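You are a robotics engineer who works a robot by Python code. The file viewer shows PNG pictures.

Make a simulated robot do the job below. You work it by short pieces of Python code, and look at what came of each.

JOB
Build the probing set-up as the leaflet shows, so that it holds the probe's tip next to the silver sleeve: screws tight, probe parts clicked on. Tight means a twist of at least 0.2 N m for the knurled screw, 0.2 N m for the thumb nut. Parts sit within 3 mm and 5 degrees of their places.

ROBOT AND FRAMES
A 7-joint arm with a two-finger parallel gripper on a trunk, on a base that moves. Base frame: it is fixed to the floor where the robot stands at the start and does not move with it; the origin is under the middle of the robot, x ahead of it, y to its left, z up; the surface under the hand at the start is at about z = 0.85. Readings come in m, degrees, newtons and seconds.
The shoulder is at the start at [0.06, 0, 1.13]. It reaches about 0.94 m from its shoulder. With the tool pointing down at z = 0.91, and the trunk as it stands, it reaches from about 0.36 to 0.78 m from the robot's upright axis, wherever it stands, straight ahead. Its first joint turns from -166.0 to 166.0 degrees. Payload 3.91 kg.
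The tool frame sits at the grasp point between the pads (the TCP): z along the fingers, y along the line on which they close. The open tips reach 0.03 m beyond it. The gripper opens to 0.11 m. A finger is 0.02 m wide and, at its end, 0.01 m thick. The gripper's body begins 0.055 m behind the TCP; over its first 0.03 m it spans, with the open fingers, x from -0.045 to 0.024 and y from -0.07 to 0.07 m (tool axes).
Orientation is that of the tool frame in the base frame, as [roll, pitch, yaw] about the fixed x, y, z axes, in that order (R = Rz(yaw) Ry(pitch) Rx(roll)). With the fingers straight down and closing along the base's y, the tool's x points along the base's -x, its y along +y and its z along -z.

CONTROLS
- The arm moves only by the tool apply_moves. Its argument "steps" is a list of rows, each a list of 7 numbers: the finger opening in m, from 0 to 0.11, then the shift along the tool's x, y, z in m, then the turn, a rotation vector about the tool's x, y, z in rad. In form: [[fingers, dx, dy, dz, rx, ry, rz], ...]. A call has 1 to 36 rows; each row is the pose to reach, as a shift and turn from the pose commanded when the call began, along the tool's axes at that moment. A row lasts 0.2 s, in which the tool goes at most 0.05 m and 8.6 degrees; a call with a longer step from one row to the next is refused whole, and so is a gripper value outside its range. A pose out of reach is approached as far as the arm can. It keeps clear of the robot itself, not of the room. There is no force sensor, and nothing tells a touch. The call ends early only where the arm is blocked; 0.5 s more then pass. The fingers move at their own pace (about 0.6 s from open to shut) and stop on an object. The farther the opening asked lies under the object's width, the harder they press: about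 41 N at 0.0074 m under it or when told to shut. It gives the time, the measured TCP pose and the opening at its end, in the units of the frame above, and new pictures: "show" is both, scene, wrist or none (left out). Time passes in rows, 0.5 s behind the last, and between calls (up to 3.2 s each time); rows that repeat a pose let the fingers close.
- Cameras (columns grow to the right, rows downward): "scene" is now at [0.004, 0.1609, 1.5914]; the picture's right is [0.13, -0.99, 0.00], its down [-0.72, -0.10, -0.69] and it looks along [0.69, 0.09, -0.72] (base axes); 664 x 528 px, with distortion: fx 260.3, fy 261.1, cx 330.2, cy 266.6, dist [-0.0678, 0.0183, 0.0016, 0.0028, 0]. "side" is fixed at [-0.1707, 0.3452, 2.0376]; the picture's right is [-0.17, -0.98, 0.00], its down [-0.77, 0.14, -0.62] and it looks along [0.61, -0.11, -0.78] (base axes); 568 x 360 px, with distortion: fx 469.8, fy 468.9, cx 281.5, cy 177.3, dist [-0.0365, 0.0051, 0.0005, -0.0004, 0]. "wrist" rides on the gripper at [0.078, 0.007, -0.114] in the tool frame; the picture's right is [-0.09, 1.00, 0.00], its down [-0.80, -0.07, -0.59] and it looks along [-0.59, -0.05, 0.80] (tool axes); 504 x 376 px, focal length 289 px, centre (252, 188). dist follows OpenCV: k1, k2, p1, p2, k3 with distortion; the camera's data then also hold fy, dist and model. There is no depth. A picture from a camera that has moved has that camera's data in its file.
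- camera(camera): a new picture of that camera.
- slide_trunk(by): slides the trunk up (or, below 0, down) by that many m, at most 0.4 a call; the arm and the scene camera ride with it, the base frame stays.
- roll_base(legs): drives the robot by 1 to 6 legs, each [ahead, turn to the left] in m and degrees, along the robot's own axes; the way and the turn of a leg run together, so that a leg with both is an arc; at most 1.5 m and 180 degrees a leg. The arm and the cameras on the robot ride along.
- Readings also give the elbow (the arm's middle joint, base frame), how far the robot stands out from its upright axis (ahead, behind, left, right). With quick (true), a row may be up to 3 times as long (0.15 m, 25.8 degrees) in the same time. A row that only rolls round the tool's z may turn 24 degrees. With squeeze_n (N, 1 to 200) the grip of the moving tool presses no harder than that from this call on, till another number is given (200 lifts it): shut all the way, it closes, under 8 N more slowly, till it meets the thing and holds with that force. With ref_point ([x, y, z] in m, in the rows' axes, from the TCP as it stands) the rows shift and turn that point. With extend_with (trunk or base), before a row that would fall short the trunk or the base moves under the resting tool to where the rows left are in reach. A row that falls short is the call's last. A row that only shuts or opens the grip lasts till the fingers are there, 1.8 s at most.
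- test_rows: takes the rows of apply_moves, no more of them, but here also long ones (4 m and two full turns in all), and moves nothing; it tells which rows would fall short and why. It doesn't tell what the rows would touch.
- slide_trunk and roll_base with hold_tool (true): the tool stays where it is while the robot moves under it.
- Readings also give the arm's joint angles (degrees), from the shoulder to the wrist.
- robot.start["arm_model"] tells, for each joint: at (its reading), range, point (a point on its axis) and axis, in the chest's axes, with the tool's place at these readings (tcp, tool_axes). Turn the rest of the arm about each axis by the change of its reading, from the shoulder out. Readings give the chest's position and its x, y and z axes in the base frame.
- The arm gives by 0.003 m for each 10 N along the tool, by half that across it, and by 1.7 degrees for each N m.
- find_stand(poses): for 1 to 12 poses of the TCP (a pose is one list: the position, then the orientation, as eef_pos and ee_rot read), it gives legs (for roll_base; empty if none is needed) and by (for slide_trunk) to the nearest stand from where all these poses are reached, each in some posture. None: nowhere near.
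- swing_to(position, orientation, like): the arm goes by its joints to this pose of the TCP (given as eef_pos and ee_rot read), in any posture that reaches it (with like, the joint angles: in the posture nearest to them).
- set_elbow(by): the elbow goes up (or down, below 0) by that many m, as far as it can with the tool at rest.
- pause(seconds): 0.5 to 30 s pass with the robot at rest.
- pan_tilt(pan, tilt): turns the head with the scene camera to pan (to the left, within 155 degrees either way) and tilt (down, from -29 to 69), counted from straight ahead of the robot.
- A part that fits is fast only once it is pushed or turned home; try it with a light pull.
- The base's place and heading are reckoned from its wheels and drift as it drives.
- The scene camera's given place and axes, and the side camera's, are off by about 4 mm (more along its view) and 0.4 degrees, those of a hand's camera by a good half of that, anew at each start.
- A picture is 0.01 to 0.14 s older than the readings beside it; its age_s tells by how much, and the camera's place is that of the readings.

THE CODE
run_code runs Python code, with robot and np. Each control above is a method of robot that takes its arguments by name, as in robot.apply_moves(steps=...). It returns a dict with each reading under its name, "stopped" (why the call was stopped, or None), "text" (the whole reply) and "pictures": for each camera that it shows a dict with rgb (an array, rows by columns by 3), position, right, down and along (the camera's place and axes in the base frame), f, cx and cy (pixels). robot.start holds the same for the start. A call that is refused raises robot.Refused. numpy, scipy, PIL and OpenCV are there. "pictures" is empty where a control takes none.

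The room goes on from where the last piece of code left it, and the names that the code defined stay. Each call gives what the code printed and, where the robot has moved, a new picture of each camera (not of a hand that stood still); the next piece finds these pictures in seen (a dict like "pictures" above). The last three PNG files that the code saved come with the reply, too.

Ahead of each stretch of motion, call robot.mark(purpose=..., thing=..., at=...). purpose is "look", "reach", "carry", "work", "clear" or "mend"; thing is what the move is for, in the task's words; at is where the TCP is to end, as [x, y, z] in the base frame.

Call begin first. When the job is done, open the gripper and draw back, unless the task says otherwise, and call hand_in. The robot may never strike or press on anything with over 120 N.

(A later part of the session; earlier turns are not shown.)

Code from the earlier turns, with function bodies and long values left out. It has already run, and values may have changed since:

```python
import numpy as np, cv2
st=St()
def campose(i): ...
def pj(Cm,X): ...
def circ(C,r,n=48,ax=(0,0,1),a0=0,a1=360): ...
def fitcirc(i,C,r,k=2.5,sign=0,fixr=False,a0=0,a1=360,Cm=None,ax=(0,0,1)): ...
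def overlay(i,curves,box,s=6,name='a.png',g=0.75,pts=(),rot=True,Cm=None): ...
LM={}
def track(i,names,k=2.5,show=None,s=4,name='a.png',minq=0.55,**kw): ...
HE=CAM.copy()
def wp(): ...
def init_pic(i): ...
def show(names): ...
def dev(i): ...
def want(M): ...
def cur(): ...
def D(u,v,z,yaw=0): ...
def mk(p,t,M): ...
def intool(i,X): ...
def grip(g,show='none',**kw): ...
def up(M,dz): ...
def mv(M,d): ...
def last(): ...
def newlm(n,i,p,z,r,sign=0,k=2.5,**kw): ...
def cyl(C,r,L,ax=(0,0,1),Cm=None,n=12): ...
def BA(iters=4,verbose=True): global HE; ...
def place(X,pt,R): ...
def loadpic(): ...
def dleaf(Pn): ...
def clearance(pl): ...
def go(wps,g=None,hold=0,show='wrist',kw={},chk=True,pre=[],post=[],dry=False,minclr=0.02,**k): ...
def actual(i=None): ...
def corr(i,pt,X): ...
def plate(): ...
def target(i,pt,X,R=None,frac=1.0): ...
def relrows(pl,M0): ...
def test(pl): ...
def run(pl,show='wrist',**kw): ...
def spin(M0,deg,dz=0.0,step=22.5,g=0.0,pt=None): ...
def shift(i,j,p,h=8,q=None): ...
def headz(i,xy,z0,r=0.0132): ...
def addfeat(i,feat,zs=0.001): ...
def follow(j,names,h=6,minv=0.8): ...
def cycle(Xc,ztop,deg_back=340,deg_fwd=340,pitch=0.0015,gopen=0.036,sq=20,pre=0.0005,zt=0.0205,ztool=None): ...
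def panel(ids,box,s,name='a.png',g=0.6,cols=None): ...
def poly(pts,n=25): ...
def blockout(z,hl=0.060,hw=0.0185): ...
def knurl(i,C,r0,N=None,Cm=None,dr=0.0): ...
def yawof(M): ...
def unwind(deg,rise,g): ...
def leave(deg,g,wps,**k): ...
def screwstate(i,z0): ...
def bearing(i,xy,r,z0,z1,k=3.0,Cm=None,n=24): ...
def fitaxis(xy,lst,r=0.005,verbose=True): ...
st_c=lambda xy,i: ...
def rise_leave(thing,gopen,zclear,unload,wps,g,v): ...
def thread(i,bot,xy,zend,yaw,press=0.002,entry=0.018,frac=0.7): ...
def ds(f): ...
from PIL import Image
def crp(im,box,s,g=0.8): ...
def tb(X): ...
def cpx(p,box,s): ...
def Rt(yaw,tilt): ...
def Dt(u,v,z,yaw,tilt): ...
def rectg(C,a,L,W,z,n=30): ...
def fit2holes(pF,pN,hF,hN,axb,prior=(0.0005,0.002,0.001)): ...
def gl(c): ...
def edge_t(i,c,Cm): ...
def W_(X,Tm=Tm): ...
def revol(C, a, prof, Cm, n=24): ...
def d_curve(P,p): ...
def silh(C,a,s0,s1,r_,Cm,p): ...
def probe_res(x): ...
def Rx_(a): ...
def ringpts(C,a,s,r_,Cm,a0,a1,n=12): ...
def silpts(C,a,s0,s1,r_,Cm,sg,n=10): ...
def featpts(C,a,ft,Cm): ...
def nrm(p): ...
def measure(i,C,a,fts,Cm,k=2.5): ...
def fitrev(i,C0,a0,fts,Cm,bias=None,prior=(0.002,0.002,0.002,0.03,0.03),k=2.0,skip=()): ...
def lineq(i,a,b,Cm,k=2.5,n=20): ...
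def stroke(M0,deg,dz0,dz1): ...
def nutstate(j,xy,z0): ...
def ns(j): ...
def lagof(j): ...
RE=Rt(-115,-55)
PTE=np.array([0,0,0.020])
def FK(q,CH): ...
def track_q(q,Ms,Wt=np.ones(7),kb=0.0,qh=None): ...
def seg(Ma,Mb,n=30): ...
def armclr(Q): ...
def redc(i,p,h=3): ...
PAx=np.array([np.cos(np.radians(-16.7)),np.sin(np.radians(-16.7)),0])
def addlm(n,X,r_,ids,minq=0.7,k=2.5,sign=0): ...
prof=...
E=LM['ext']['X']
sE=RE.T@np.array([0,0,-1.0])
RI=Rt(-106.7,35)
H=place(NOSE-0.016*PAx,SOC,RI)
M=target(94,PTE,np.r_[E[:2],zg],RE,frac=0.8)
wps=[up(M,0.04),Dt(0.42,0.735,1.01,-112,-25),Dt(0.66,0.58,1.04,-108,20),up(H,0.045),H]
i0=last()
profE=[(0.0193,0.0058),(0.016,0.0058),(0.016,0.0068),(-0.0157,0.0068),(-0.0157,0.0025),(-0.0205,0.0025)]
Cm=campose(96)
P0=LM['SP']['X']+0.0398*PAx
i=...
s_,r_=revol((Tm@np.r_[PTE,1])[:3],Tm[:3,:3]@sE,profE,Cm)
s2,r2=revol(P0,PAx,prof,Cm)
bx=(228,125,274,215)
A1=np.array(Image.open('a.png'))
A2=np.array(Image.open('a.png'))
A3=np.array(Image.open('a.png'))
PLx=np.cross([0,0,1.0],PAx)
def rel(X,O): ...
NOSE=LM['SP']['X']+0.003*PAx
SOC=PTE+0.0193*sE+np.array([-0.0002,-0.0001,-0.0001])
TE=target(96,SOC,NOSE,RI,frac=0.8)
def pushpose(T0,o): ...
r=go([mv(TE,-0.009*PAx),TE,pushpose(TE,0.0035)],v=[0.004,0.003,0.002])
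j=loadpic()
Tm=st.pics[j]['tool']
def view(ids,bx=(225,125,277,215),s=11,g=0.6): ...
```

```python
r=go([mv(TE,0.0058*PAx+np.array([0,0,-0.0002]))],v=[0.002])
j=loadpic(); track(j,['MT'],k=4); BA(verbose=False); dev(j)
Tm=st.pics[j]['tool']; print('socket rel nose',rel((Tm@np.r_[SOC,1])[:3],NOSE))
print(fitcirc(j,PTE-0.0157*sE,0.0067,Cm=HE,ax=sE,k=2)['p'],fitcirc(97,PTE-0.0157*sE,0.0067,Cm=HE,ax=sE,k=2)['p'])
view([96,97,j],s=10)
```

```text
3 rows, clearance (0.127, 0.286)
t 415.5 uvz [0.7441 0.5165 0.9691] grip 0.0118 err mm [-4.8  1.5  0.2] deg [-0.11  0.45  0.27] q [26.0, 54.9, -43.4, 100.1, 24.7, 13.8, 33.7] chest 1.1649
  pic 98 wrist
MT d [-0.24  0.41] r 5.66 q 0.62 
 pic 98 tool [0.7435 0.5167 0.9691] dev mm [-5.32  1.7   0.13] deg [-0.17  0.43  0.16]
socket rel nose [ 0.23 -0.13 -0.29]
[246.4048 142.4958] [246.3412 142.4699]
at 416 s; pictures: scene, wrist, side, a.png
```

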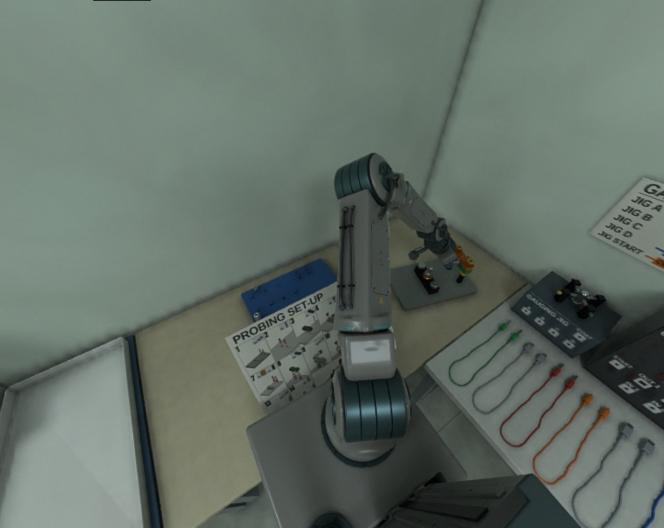

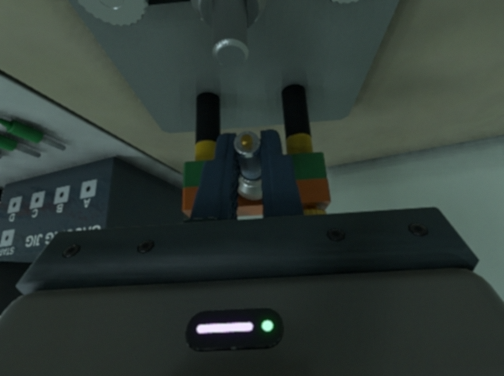

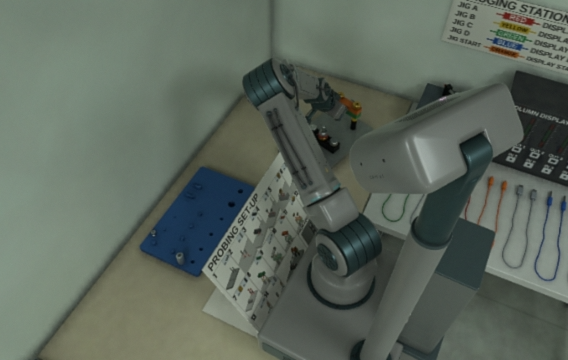

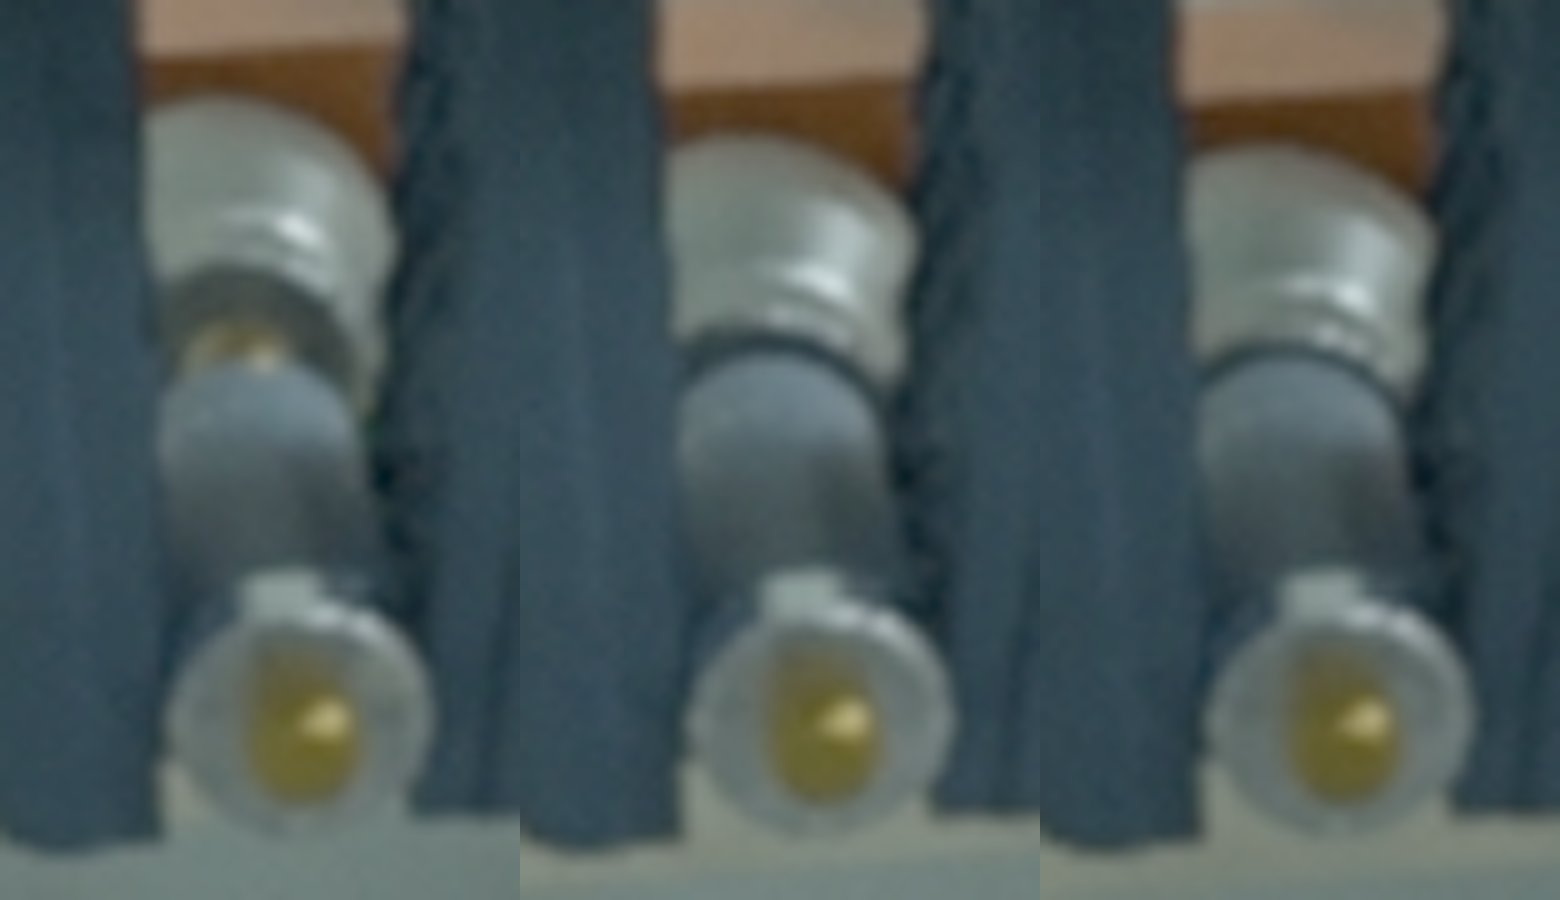

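```python
def relcam(i,j):
    out=[]
    for p in [(231,54),(250,199),(208,100),(294,95),(195,185),(315,170)]:
        q,sc_=shift(i,j,np.array(p,float),h=9); out.append(np.round(q-np.array(p),2).tolist())
    return out
r=go([mv(TE,0.0073*PAx+np.array([0,0,-0.0003]))],v=[0.002])
j=loadpic(); track(j,['MT'],k=4); BA(verbose=False); dev(j)
Tm=st.pics[j]['tool']; print('socket rel nose',rel((Tm@np.r_[SOC,1])[:3],NOSE))
print(relcam(97,98)); print(relcam(98,j))
view([97,98,j],s=10)
```

```text
3 rows, clearance (0.13, 0.287)
t 416.2 uvz [0.7441 0.5167 0.9692] grip 0.0118 err mm [-6.2  2.1  0.4] deg [-0.24  0.59  0.05] q [26.1, 55.0, -43.4, 99.9, 24.7, 14.2, 33.8] chest 1.1649
  pic 99 wrist
MT d [-2.31  3.29] r 5.96 q 0.75 
 pic 99 tool [0.744  0.5167 0.9686] dev mm [-6.32  2.15 -0.2 ] deg [-0.13  0.55  0.  ]
socket rel nose [ 0.62 -0.08 -0.78]
[[-2.25, -6.0], [-0.38, -1.12], [-0.88, -2.0], [0.12, -2.0], [0.5, -1.25], [0.88, -1.25]]
[[-0.25, -0.62], [0.0, 0.0], [0.25, 0.12], [0.12, 0.12], [0.0, 0.0], [0.0, 0.12]]
at 416 s; pictures: scene, wrist, side, a.png
```

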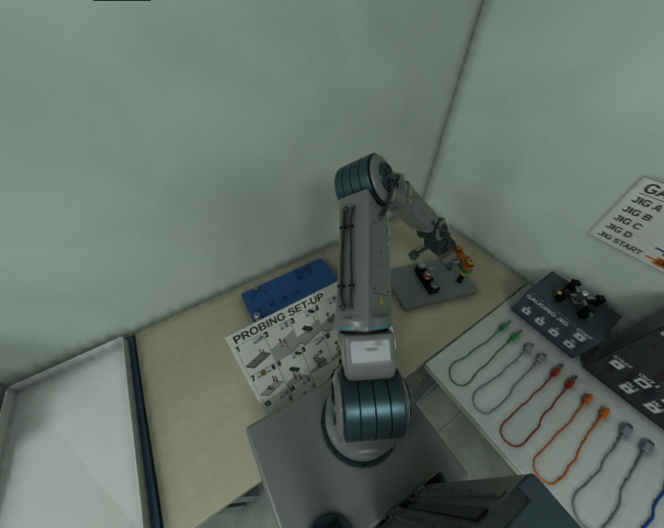

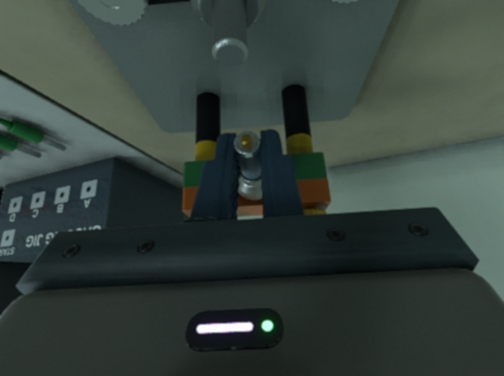

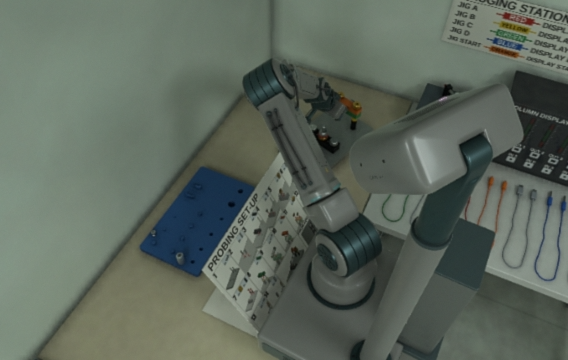

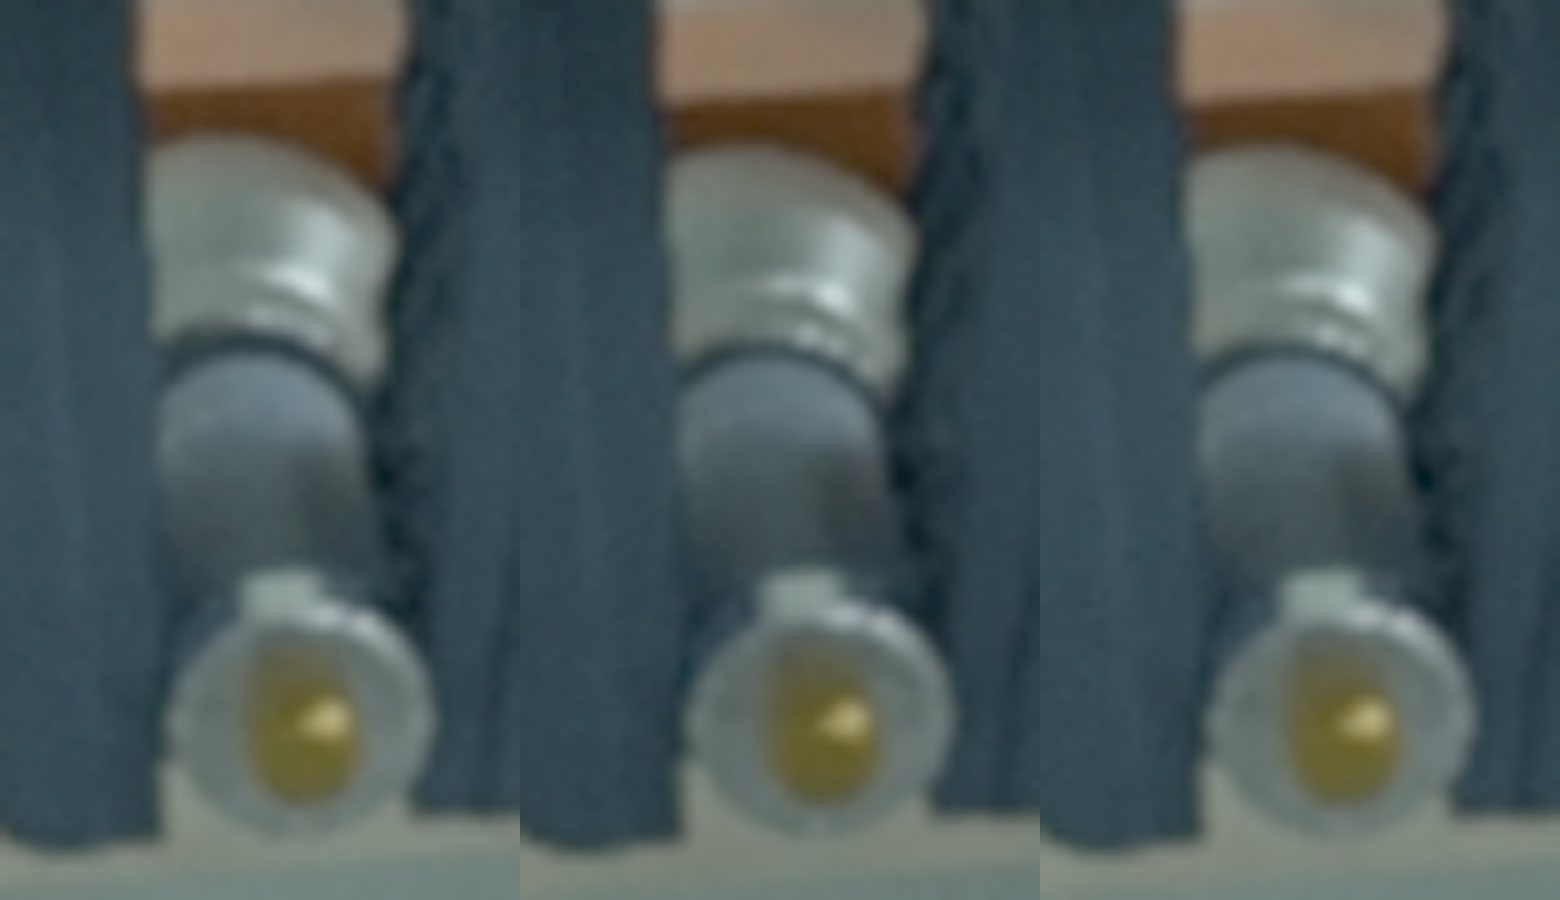

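```python
r=go([mv(TE,-0.0016*PAx+np.array([0,0,-0.0001]))],v=[0.004])
j=loadpic(); track(j,['MT'],k=4); BA(verbose=False); dev(j)
Tm=st.pics[j]['tool']; print('socket rel nose',rel((Tm@np.r_[SOC,1])[:3],NOSE))
print(relcam(99,j)); print(relcam(97,j))
view([97,99,j],s=10)
```

```text
4 rows, clearance (0.122, 0.284)
t 417.4 uvz [0.7424 0.5172 0.9699] grip 0.0118 err mm [0.6 0.  0.9] deg [-0.09 -0.08 -0.02] q [25.2, 55.0, -43.8, 100.7, 24.8, 13.3, 34.3] chest 1.1642
  pic 100 wrist
MT d [0.59 1.85] r 6.04 q 0.85 
 pic 100 tool [0.7421 0.5171 0.9692] dev mm [ 0.33 -0.09  0.19] deg [-0.13 -0.04 -0.11]
socket rel nose [-1.12 -0.31  0.11]
[[1.12, 3.62], [0.25, -0.12], [-0.12, -0.12], [0.0, -0.5], [0.0, 0.12], [0.12, -0.12]]
[[-0.5, -3.25], [-0.12, -1.25], [-0.75, -2.0], [0.25, -2.25], [0.12, -1.0], [0.88, -1.62]]
at 417 s; pictures: scene, wrist, side, a.png
```

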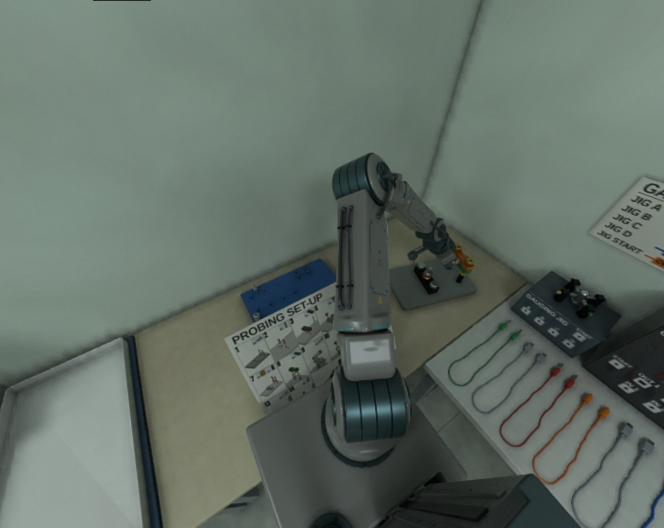

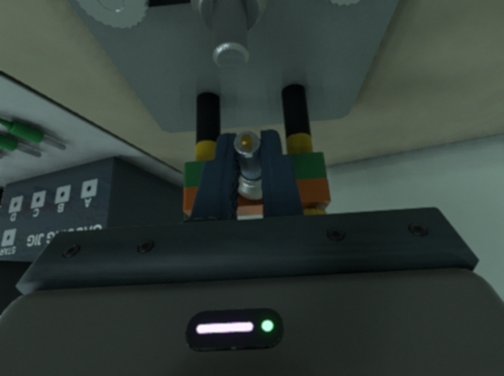

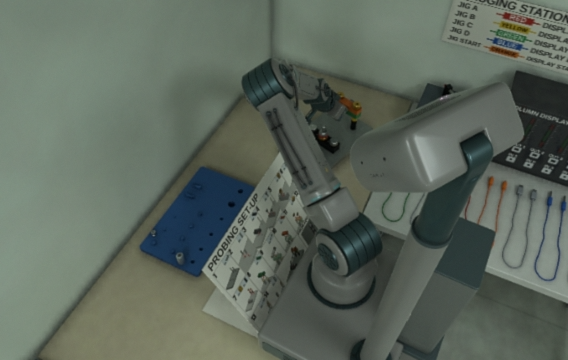

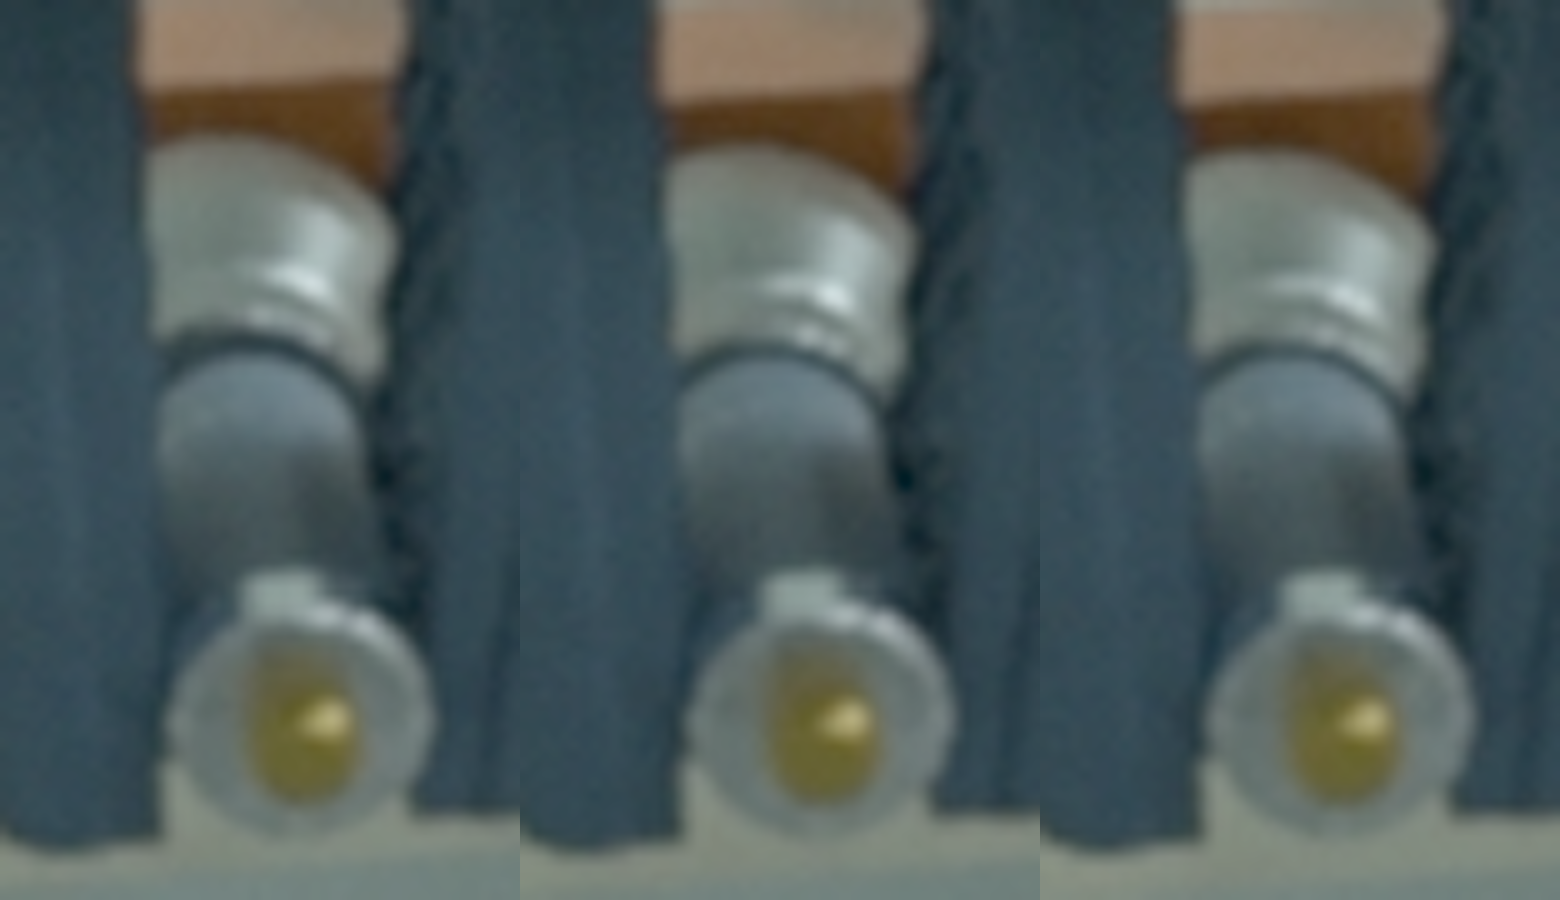

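```python
r=go([mv(TE,-0.0031*PAx+np.array([0,0,0.0]))],v=[0.004],ease=False)
j=loadpic(); track(j,['MT'],k=4); BA(verbose=False); dev(j)
Tm=st.pics[j]['tool']; print('socket rel nose',rel((Tm@np.r_[SOC,1])[:3],NOSE))
print(relcam(100,j))
view([97,100,j],s=10)
```

```text
1 rows, clearance (0.121, 0.284)
t 417.8 uvz [0.7423 0.5171 0.9699] grip 0.0118 err mm [ 2.  -0.5  0.8] deg [-0.15 -0.27 -0.02] q [25.0, 55.0, -44.0, 100.9, 24.8, 13.0, 34.3] chest 1.1641
  pic 101 wrist
MT d [-0.47  2.14] r 5.99 q 0.82 
 pic 101 tool [0.742  0.5172 0.9694] dev mm [ 1.62 -0.41  0.29] deg [-0.19 -0.22 -0.08]
socket rel nose [-1.24 -0.24  0.41]
[[-0.12, 0.62], [-0.12, -0.12], [0.12, -0.25], [0.12, -0.25], [0.0, 0.0], [0.12, 0.0]]
at 418 s; pictures: scene, wrist, side, a.png
```

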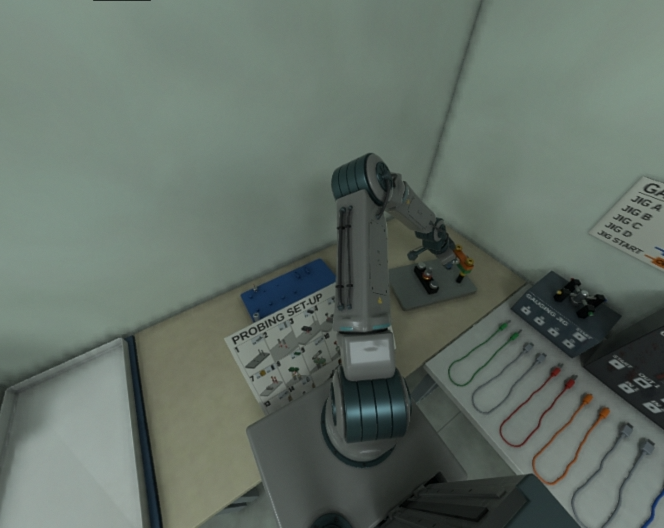

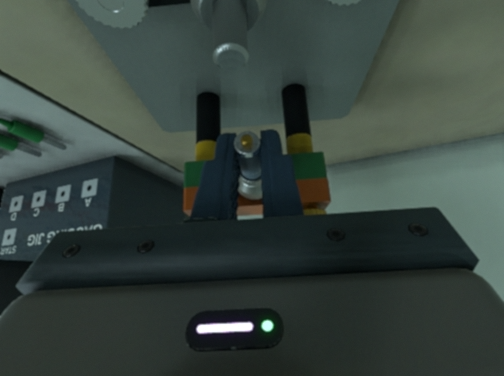

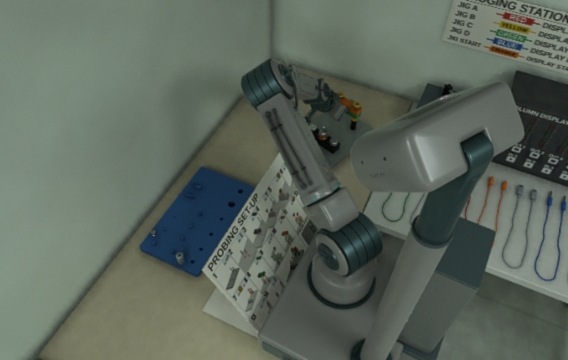

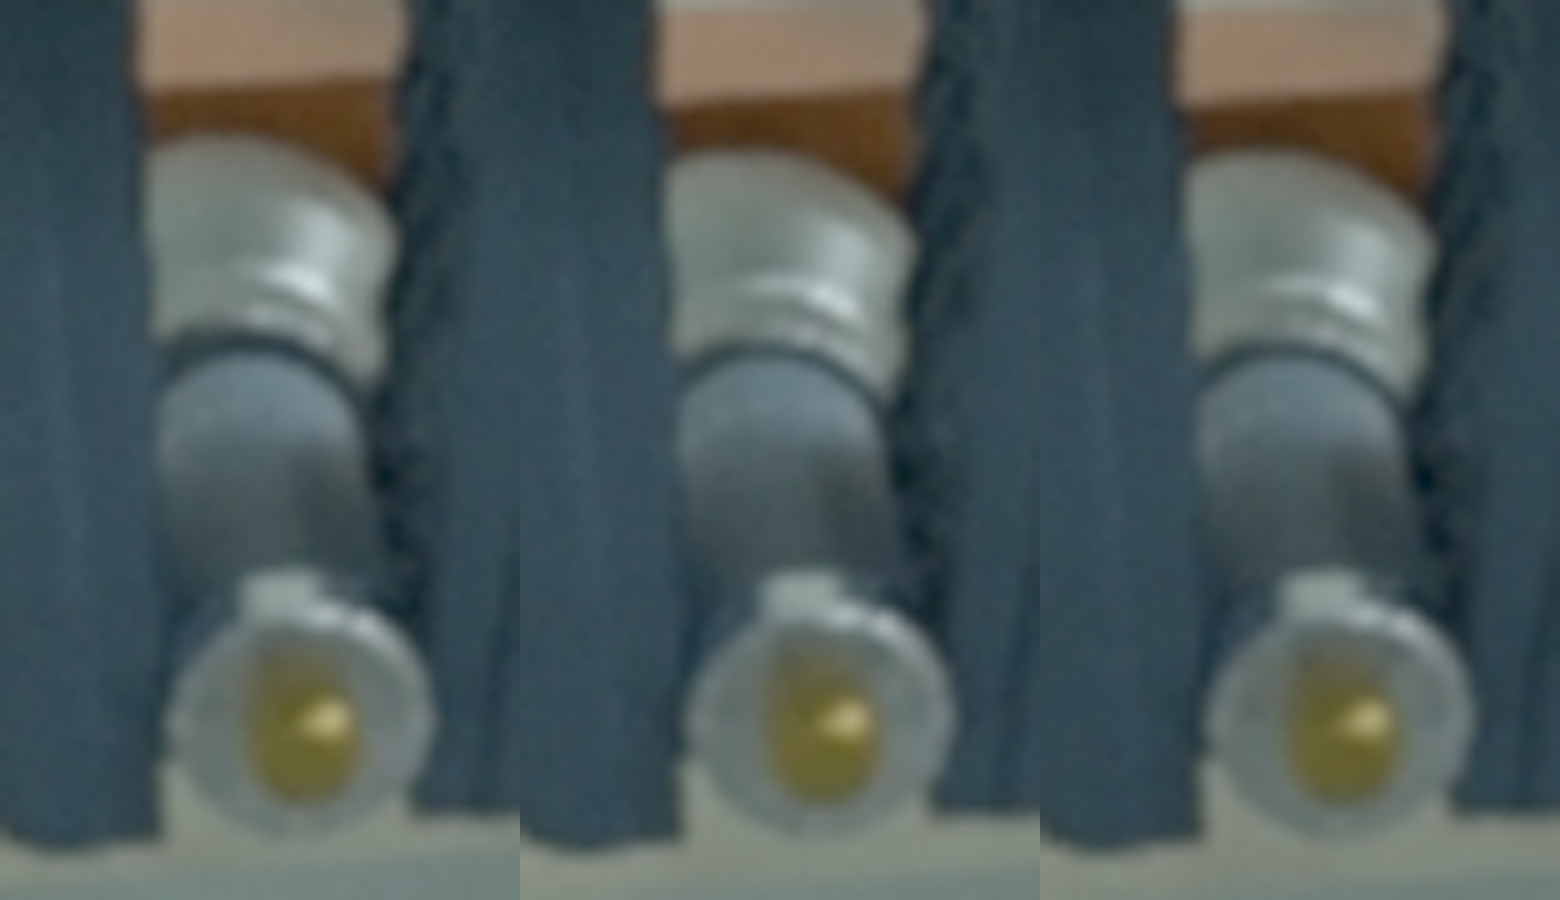

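```python
Tm=st.pics[100]['tool']; EF=(Tm@np.array([0.0127,-0.0001,0.0108,1]))[:3]; print('EF',EF,rel(EF,NOSE))
show(['hub','ruby','t1','t2'])
ZT=LM['t1']['X'][2]; ST=LM['hub']['X'][:2]
nE=np.array([sE[2],0,-sE[0]]); SOC2=0.0270*sE+0.0172*nE; print(SOC2,ZT)
G=place(np.r_[ST,ZT],SOC2,RE)
print(np.round([(G@np.array([x,0,z,1]))[:3] for x,z in((-0.01,0.03),(0.01,0.03),(-0.045,-0.055),(0,-0.205))],4))
M=mv(TE,-0.0012*PAx)
mk('clear','probe extension',up(M,0.045))
r=go([],pre=[(0.0,M),(0.026,M)],show='none')
wps=[mv(M,np.array([0,0,0.045])-0.01*PAx),Dt(0.66,0.58,1.04,-108,20),Dt(0.42,0.735,1.01,-112,-25),up(G,0.055),up(G,0.003)]
pl=go(wps,g=0.026,v=[0.02,0.035,0.045,0.045,0.015],w=8.3,blend=1.5,dry=True)
Q=track_q(np.array(st.last['joint angles']),[M_ for g_,M_ in pl]); print(armclr(Q).min(0)[:2],Q[-1].round())
mk('reach','stylus',G)
r=go(wps,g=0.026,v=[0.02,0.035,0.045,0.045,0.015],w=8.3,blend=1.5)
i=last(); print(i)
track(i,['hub','t1'],k=3.5); LM['ruby']['obs'][i]=redc(i,pj(campose(i),LM['ruby']['X'][None])[0],h=4)
BA(); dev(i); show(['hub','ruby']); print(intool(i,LM['hub']['X']))
cs=[circ(LM['hub']['X'],0.0068),circ(np.r_[ST,ZT],0.0058),circ(LM['ruby']['X'],0.0015)]
overlay(i,cs,(190,90,310,210),s=9,g=0.55)
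```

```text
EF [0.7381 0.5181 0.9531] [-36.16  -0.26   0.17]
  hub [0.1385 0.826  0.8783] sd [0.3 0.3 0.6] r 6.8 [6, 7, 44, 94]
  ruby [0.1386 0.826  0.9022] sd [0.3 0.3 0.5] r 1.5 [6, 7, 44, 94]
  t1 [0.1143 0.6763 0.8651] sd [0.2 0.2 0.3] r 5.4 [15, 22, 55, 94]
  t2 [0.1594 0.6768 0.8651] sd [0.2 0.2 0.3] r 5.4 [22, 32, 51, 55, 86]
[-0.0123  0.      0.0296] 0.8650649206575698
[[0.137  0.8267 0.8667]
 [0.1266 0.8315 0.883 ]
 [0.2183 0.7888 0.8867]
 [0.3063 0.7477 1.0096]]
2 rows, clearance (0.123, 0.285)
t 418.6 uvz [0.7412 0.517  0.9682] grip 0.026 err mm [-1.  -0.  -0.9] deg [-0.04  0.11 -0.02] q [25.6, 54.8, -43.4, 100.7, 24.8, 13.2, 34.0] chest 1.1642
23 rows (0.079, 0.031) every row is in reach
[0.1715 0.1408] [ 14.  58.   2. 103.  86.  52.  23.]
23 rows, clearance (0.079, 0.031)
t 423.4 uvz [0.1527 0.8187 0.8956] grip 0.026 err mm [-1.3  0.   0.5] deg [-0.24 -0.11  0.03] q [13.8, 58.1, 1.7, 103.3, 86.2, 52.3, 23.3] chest 1.1645
  pic 102 wrist
102
hub d [-0.07 -1.02] r 6.55 q 0.95 
t1 d [ 1.19 -0.81] r 5.56 q 0.77 
BA rms 0.15 worst [(0.6, 'B3', 33), (0.5, 'S1', 66), (0.5, 'pin1', 8), (0.4, 'hub', 7)] HE mm [ 1.56  1.22 -2.52] deg [ 0.06 -0.03  0.05] sd [0.18 0.15 0.25]
 pic 102 tool [0.1538 0.8187 0.8955] dev mm [-0.26 -0.01  0.39] deg [-0.27 -0.07  0.04]
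  hub [0.1384 0.826  0.8784] sd [0.3 0.3 0.5] r 6.8 [6, 7, 44, 94, 102]
  ruby [0.1386 0.8259 0.9023] sd [0.3 0.3 0.5] r 1.5 [6, 7, 44, 94, 102]
[-0.0041  0.0002  0.0237]
at 423 s; pictures: scene, wrist, side, a.png
```

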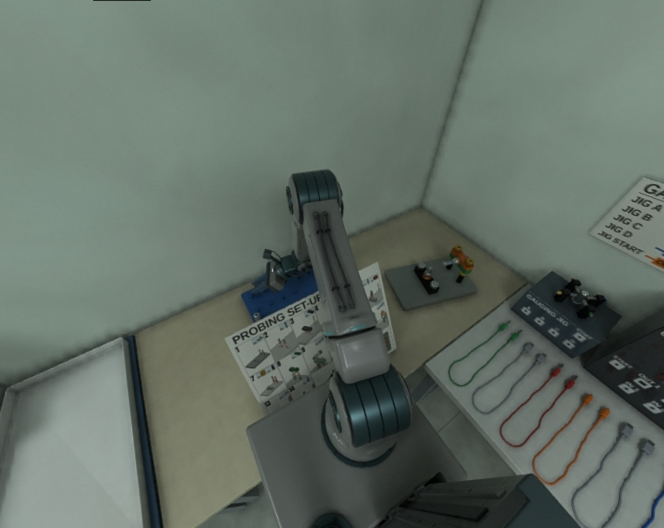

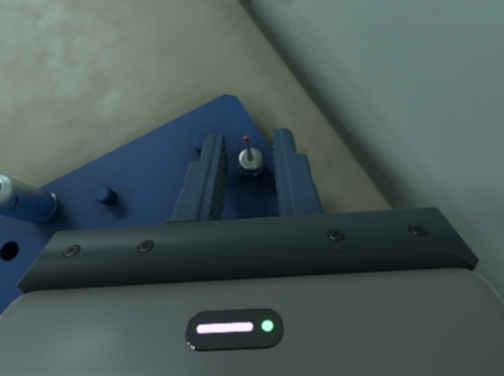

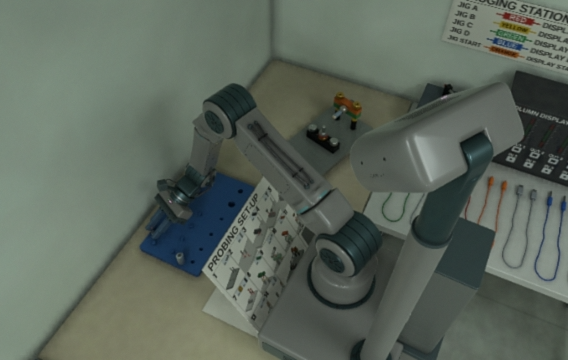

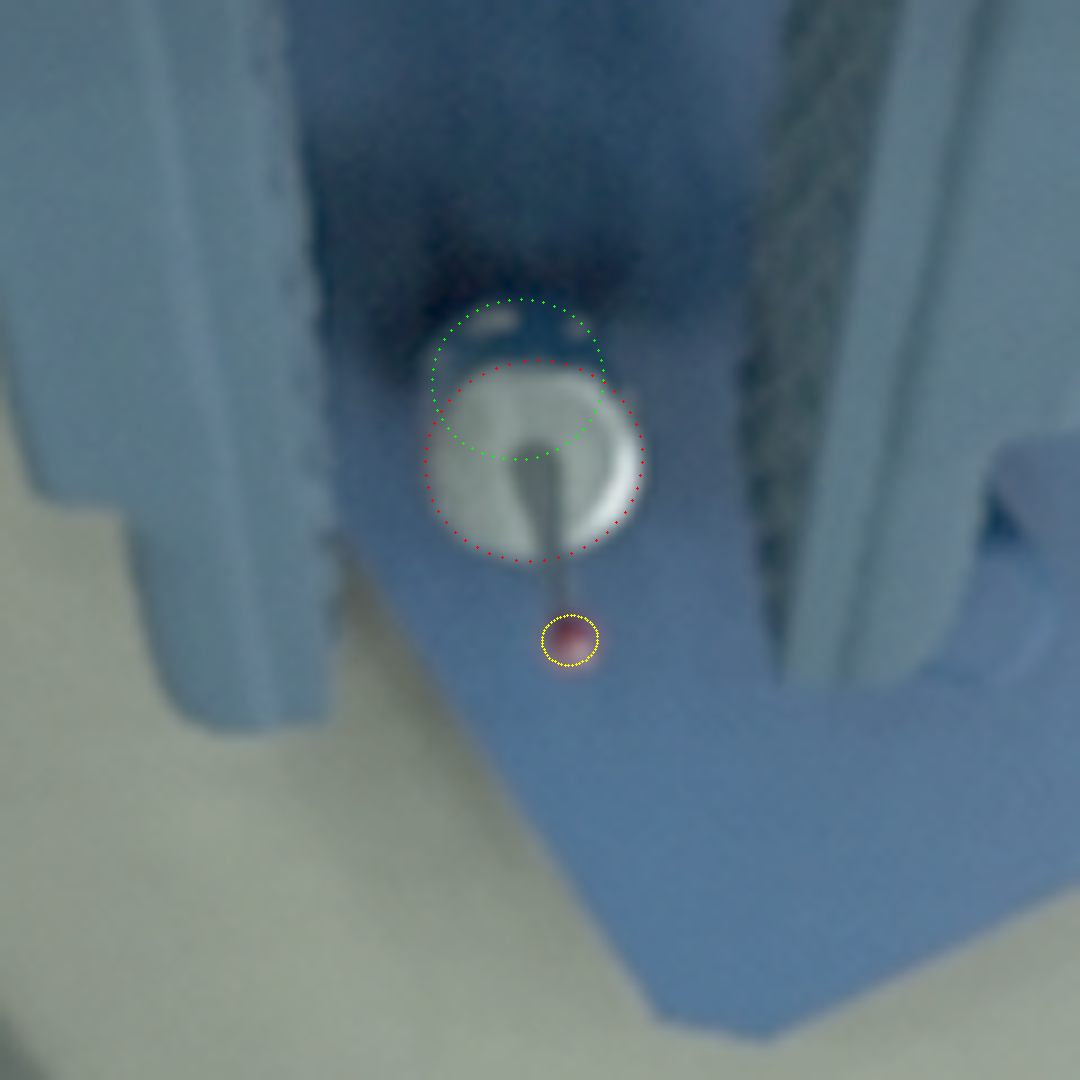

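```python
ZT=LM['t1']['X'][2]; ST=LM['hub']['X'][:2]
M=target(102,SOC2,np.r_[ST,ZT],RE,frac=0.8)
Tm=st.pics[100]['tool']; f_=fitcirc(100,PTE-0.0157*sE,0.0067,Cm=HE,ax=sE,k=2); EF=(Tm@np.r_[f_['C'],1])[:3]; NOSE=LM['SP']['X']+0.003*PAx; print(EF,rel(EF,NOSE))
EF=EF-0.0004*PAx
H=place(EF-0.014*PAx,SOC2,RI); print(H[:3,3])
Rb=(H@np.r_[SOC2-0.0372*sE,1])[:3]; print('ruby rel mandrel',rel(Rb,LM['MT']['X']),'finger corner',rel((H@np.array([0.01,0,0.03,1]))[:3],LM['MT']['X']),rel((H@np.array([0.01,0,0.0,1]))[:3],LM['MT']['X']))
mk('carry','stylus',mv(H,0.014*PAx))
r=go([],pre=[(0.019,M),(0.0,M)],show='wrist')
i0=last(); dev(i0)
print(fitcirc(i0,SOC2-0.0132*sE,0.0067,Cm=HE,ax=sE,k=2),SOC2-0.0132*sE)
view([102,i0],bx=(220,125,285,195),s=11)
```

```text
[0.7382 0.5181 0.9532] [-36.07  -0.25  -0.02]
[0.6985 0.53   0.9704]
ruby rel mandrel [-1.79  0.52  6.62] finger corner [17.43  0.52 -6.49] [ 0.22  0.52 18.08]
2 rows, clearance (0.15, 0.031)
t 424.1 uvz [0.1542 0.8191 0.8929] grip 0.0117 err mm [0.  0.3 1.2] deg [0.22 0.07 0.13] q [14.1, 58.6, 2.0, 103.3, 86.9, 52.4, 21.8] chest 1.1645
  pic 103 wrist
 pic 103 tool [0.1539 0.8189 0.8922] dev mm [-0.33  0.17  0.48] deg [0.11 0.05 0.06]
{'p': array([249.7572, 156.0351]), 'r': np.float64(0.006422550747651801), 'C': array([-0.0017,  0.0002,  0.0219]), 'rms': 0.4111082032526261, 'q': 0.6833333333333333} [-0.0014  0.      0.022 ]
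at 424 s; pictures: scene, wrist, side, a.png
```

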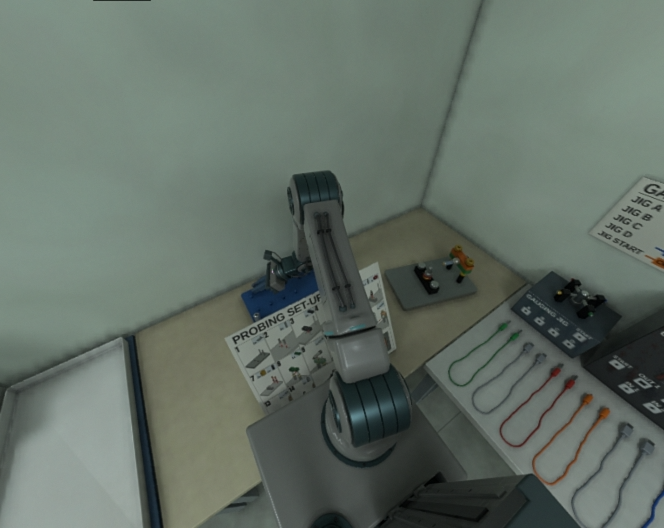

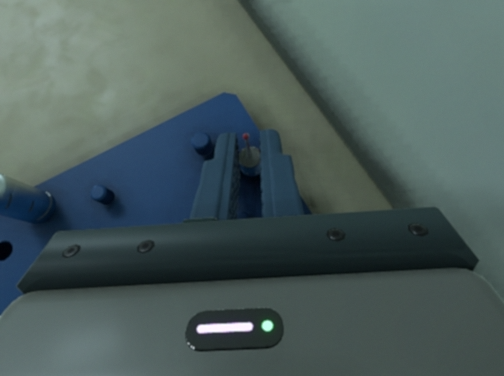

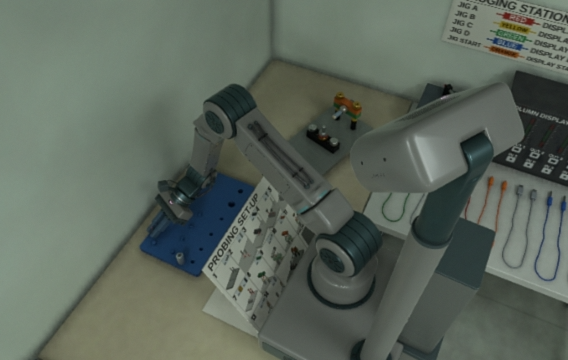

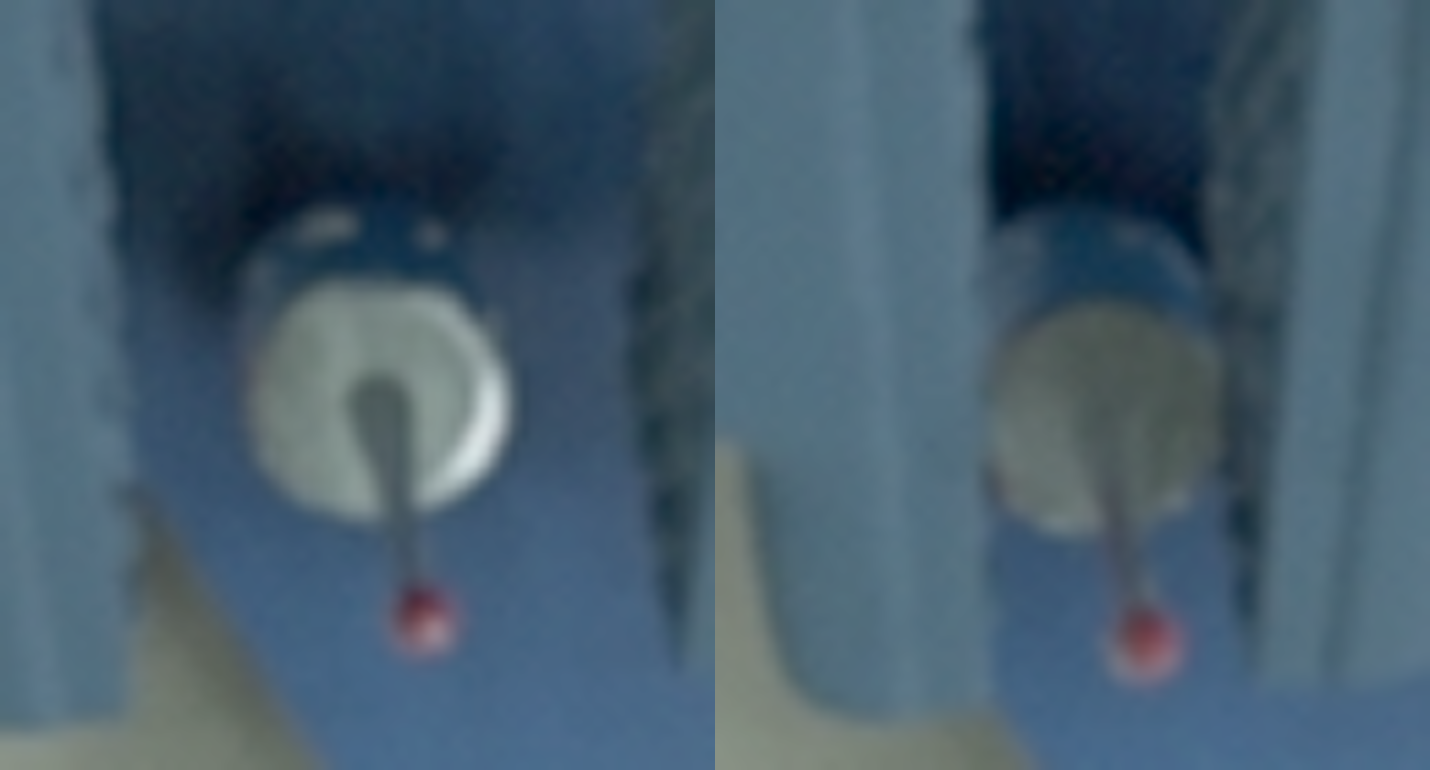

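```python
wps=[up(M,0.04),Dt(0.42,0.735,1.01,-112,-25),Dt(0.64,0.585,1.04,-108,20),up(H,0.045),H]
pl=go(wps,v=[0.016,0.045,0.045,0.035,0.015],w=8.3,blend=1.5,dry=True)
Q=track_q(np.array(st.last['joint angles']),[M_ for g_,M_ in pl]); ac=armclr(Q).min(0)[:2]; print(ac,Q[-1].round())
assert ac.min()>0.115
r=go(wps,v=[0.016,0.045,0.045,0.035,0.015],w=8.3,blend=1.5)
i=last(); print(i); print(tb(r['elbow']))
track(i,['MT','S1','S2'],k=3,minq=0.6); BA(); dev(i)
Cm=campose(i); Tm=st.pics[i]['tool']
HT=SOC2-0.0132*sE
f_=fitcirc(i,HT,0.0067,Cm=HE,ax=sE,k=2); print(f_)
rb=HT-0.024*sE; print('ruby',pj(HE,rb[None])[0],redc(103,pj(HE,rb[None])[0]),redc(i,pj(HE,rb[None])[0]))
profS=[(0,0.0058),(-0.003,0.0058),(-0.003,0.0068),(-0.0132,0.0068)]
profX=[(-0.0048,0.0025),(0,0.0025),(0,0.0067),(0.032,0.0067)]
s_,r_=revol((Tm@np.r_[SOC2,1])[:3],Tm[:3,:3]@sE,profS,Cm); s2,r2=revol(EF+0.0004*PAx,PAx,profX,Cm); s3,r3=revol(LM['SP']['X']+0.0398*PAx,PAx,prof[3:],Cm)
bx=(225,125,277,220)
overlay(i,[s_,r_,s2,r2,r3],bx,s=12,g=0.6); A1=np.array(Image.open('a.png'))
overlay(i,[],bx,s=12,g=0.6); A2=np.array(Image.open('a.png'))
Image.fromarray(np.hstack([A1,A2])).save('a.png')
```

```text
22 rows (0.076, 0.031) every row is in reach
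[0.1726 0.1199] [ 19.  53. -45. 107.  23.  12.  39.]
22 rows, clearance (0.076, 0.031)
t 428.9 uvz [0.6992 0.5288 0.971 ] grip 0.0117 err mm [ 0.7 -1.2  0.6] deg [-0.13  0.14  0.07] q [19.0, 53.0, -45.3, 106.7, 23.0, 11.9, 38.7] chest 1.1644
  pic 104 wrist
104
[0.3234 0.5611 1.3746]
MT d [-1.52  0.09] r 6.14 q 0.8 
S1 d [-0.59  0.41] r 13.33 q 0.77 
S2 d [-1.02  0.09] r 13.29 q 0.9 
BA rms 0.16 worst [(0.6, 'S1', 66), (0.6, 'B3', 33), (0.5, 'pin1', 8), (0.4, 'hub', 7)] HE mm [ 1.6   1.22 -2.5 ] deg [ 0.07 -0.04  0.04] sd [0.18 0.15 0.24]
 pic 104 tool [0.6993 0.53   0.9705] dev mm [0.75 0.03 0.1 ] deg [-0.16  0.15 -0.  ]
{'p': array([249.6054, 156.9532]), 'r': np.float64(0.006224004066988723), 'C': array([-0.002 ,  0.0001,  0.0216]), 'rms': 0.1759126008036874, 'q': 0.75}
ruby [245.3488 134.3897] [245.184  136.0708] [245.3838 136.0913]
at 429 s; pictures: scene, wrist, side, a.png
```

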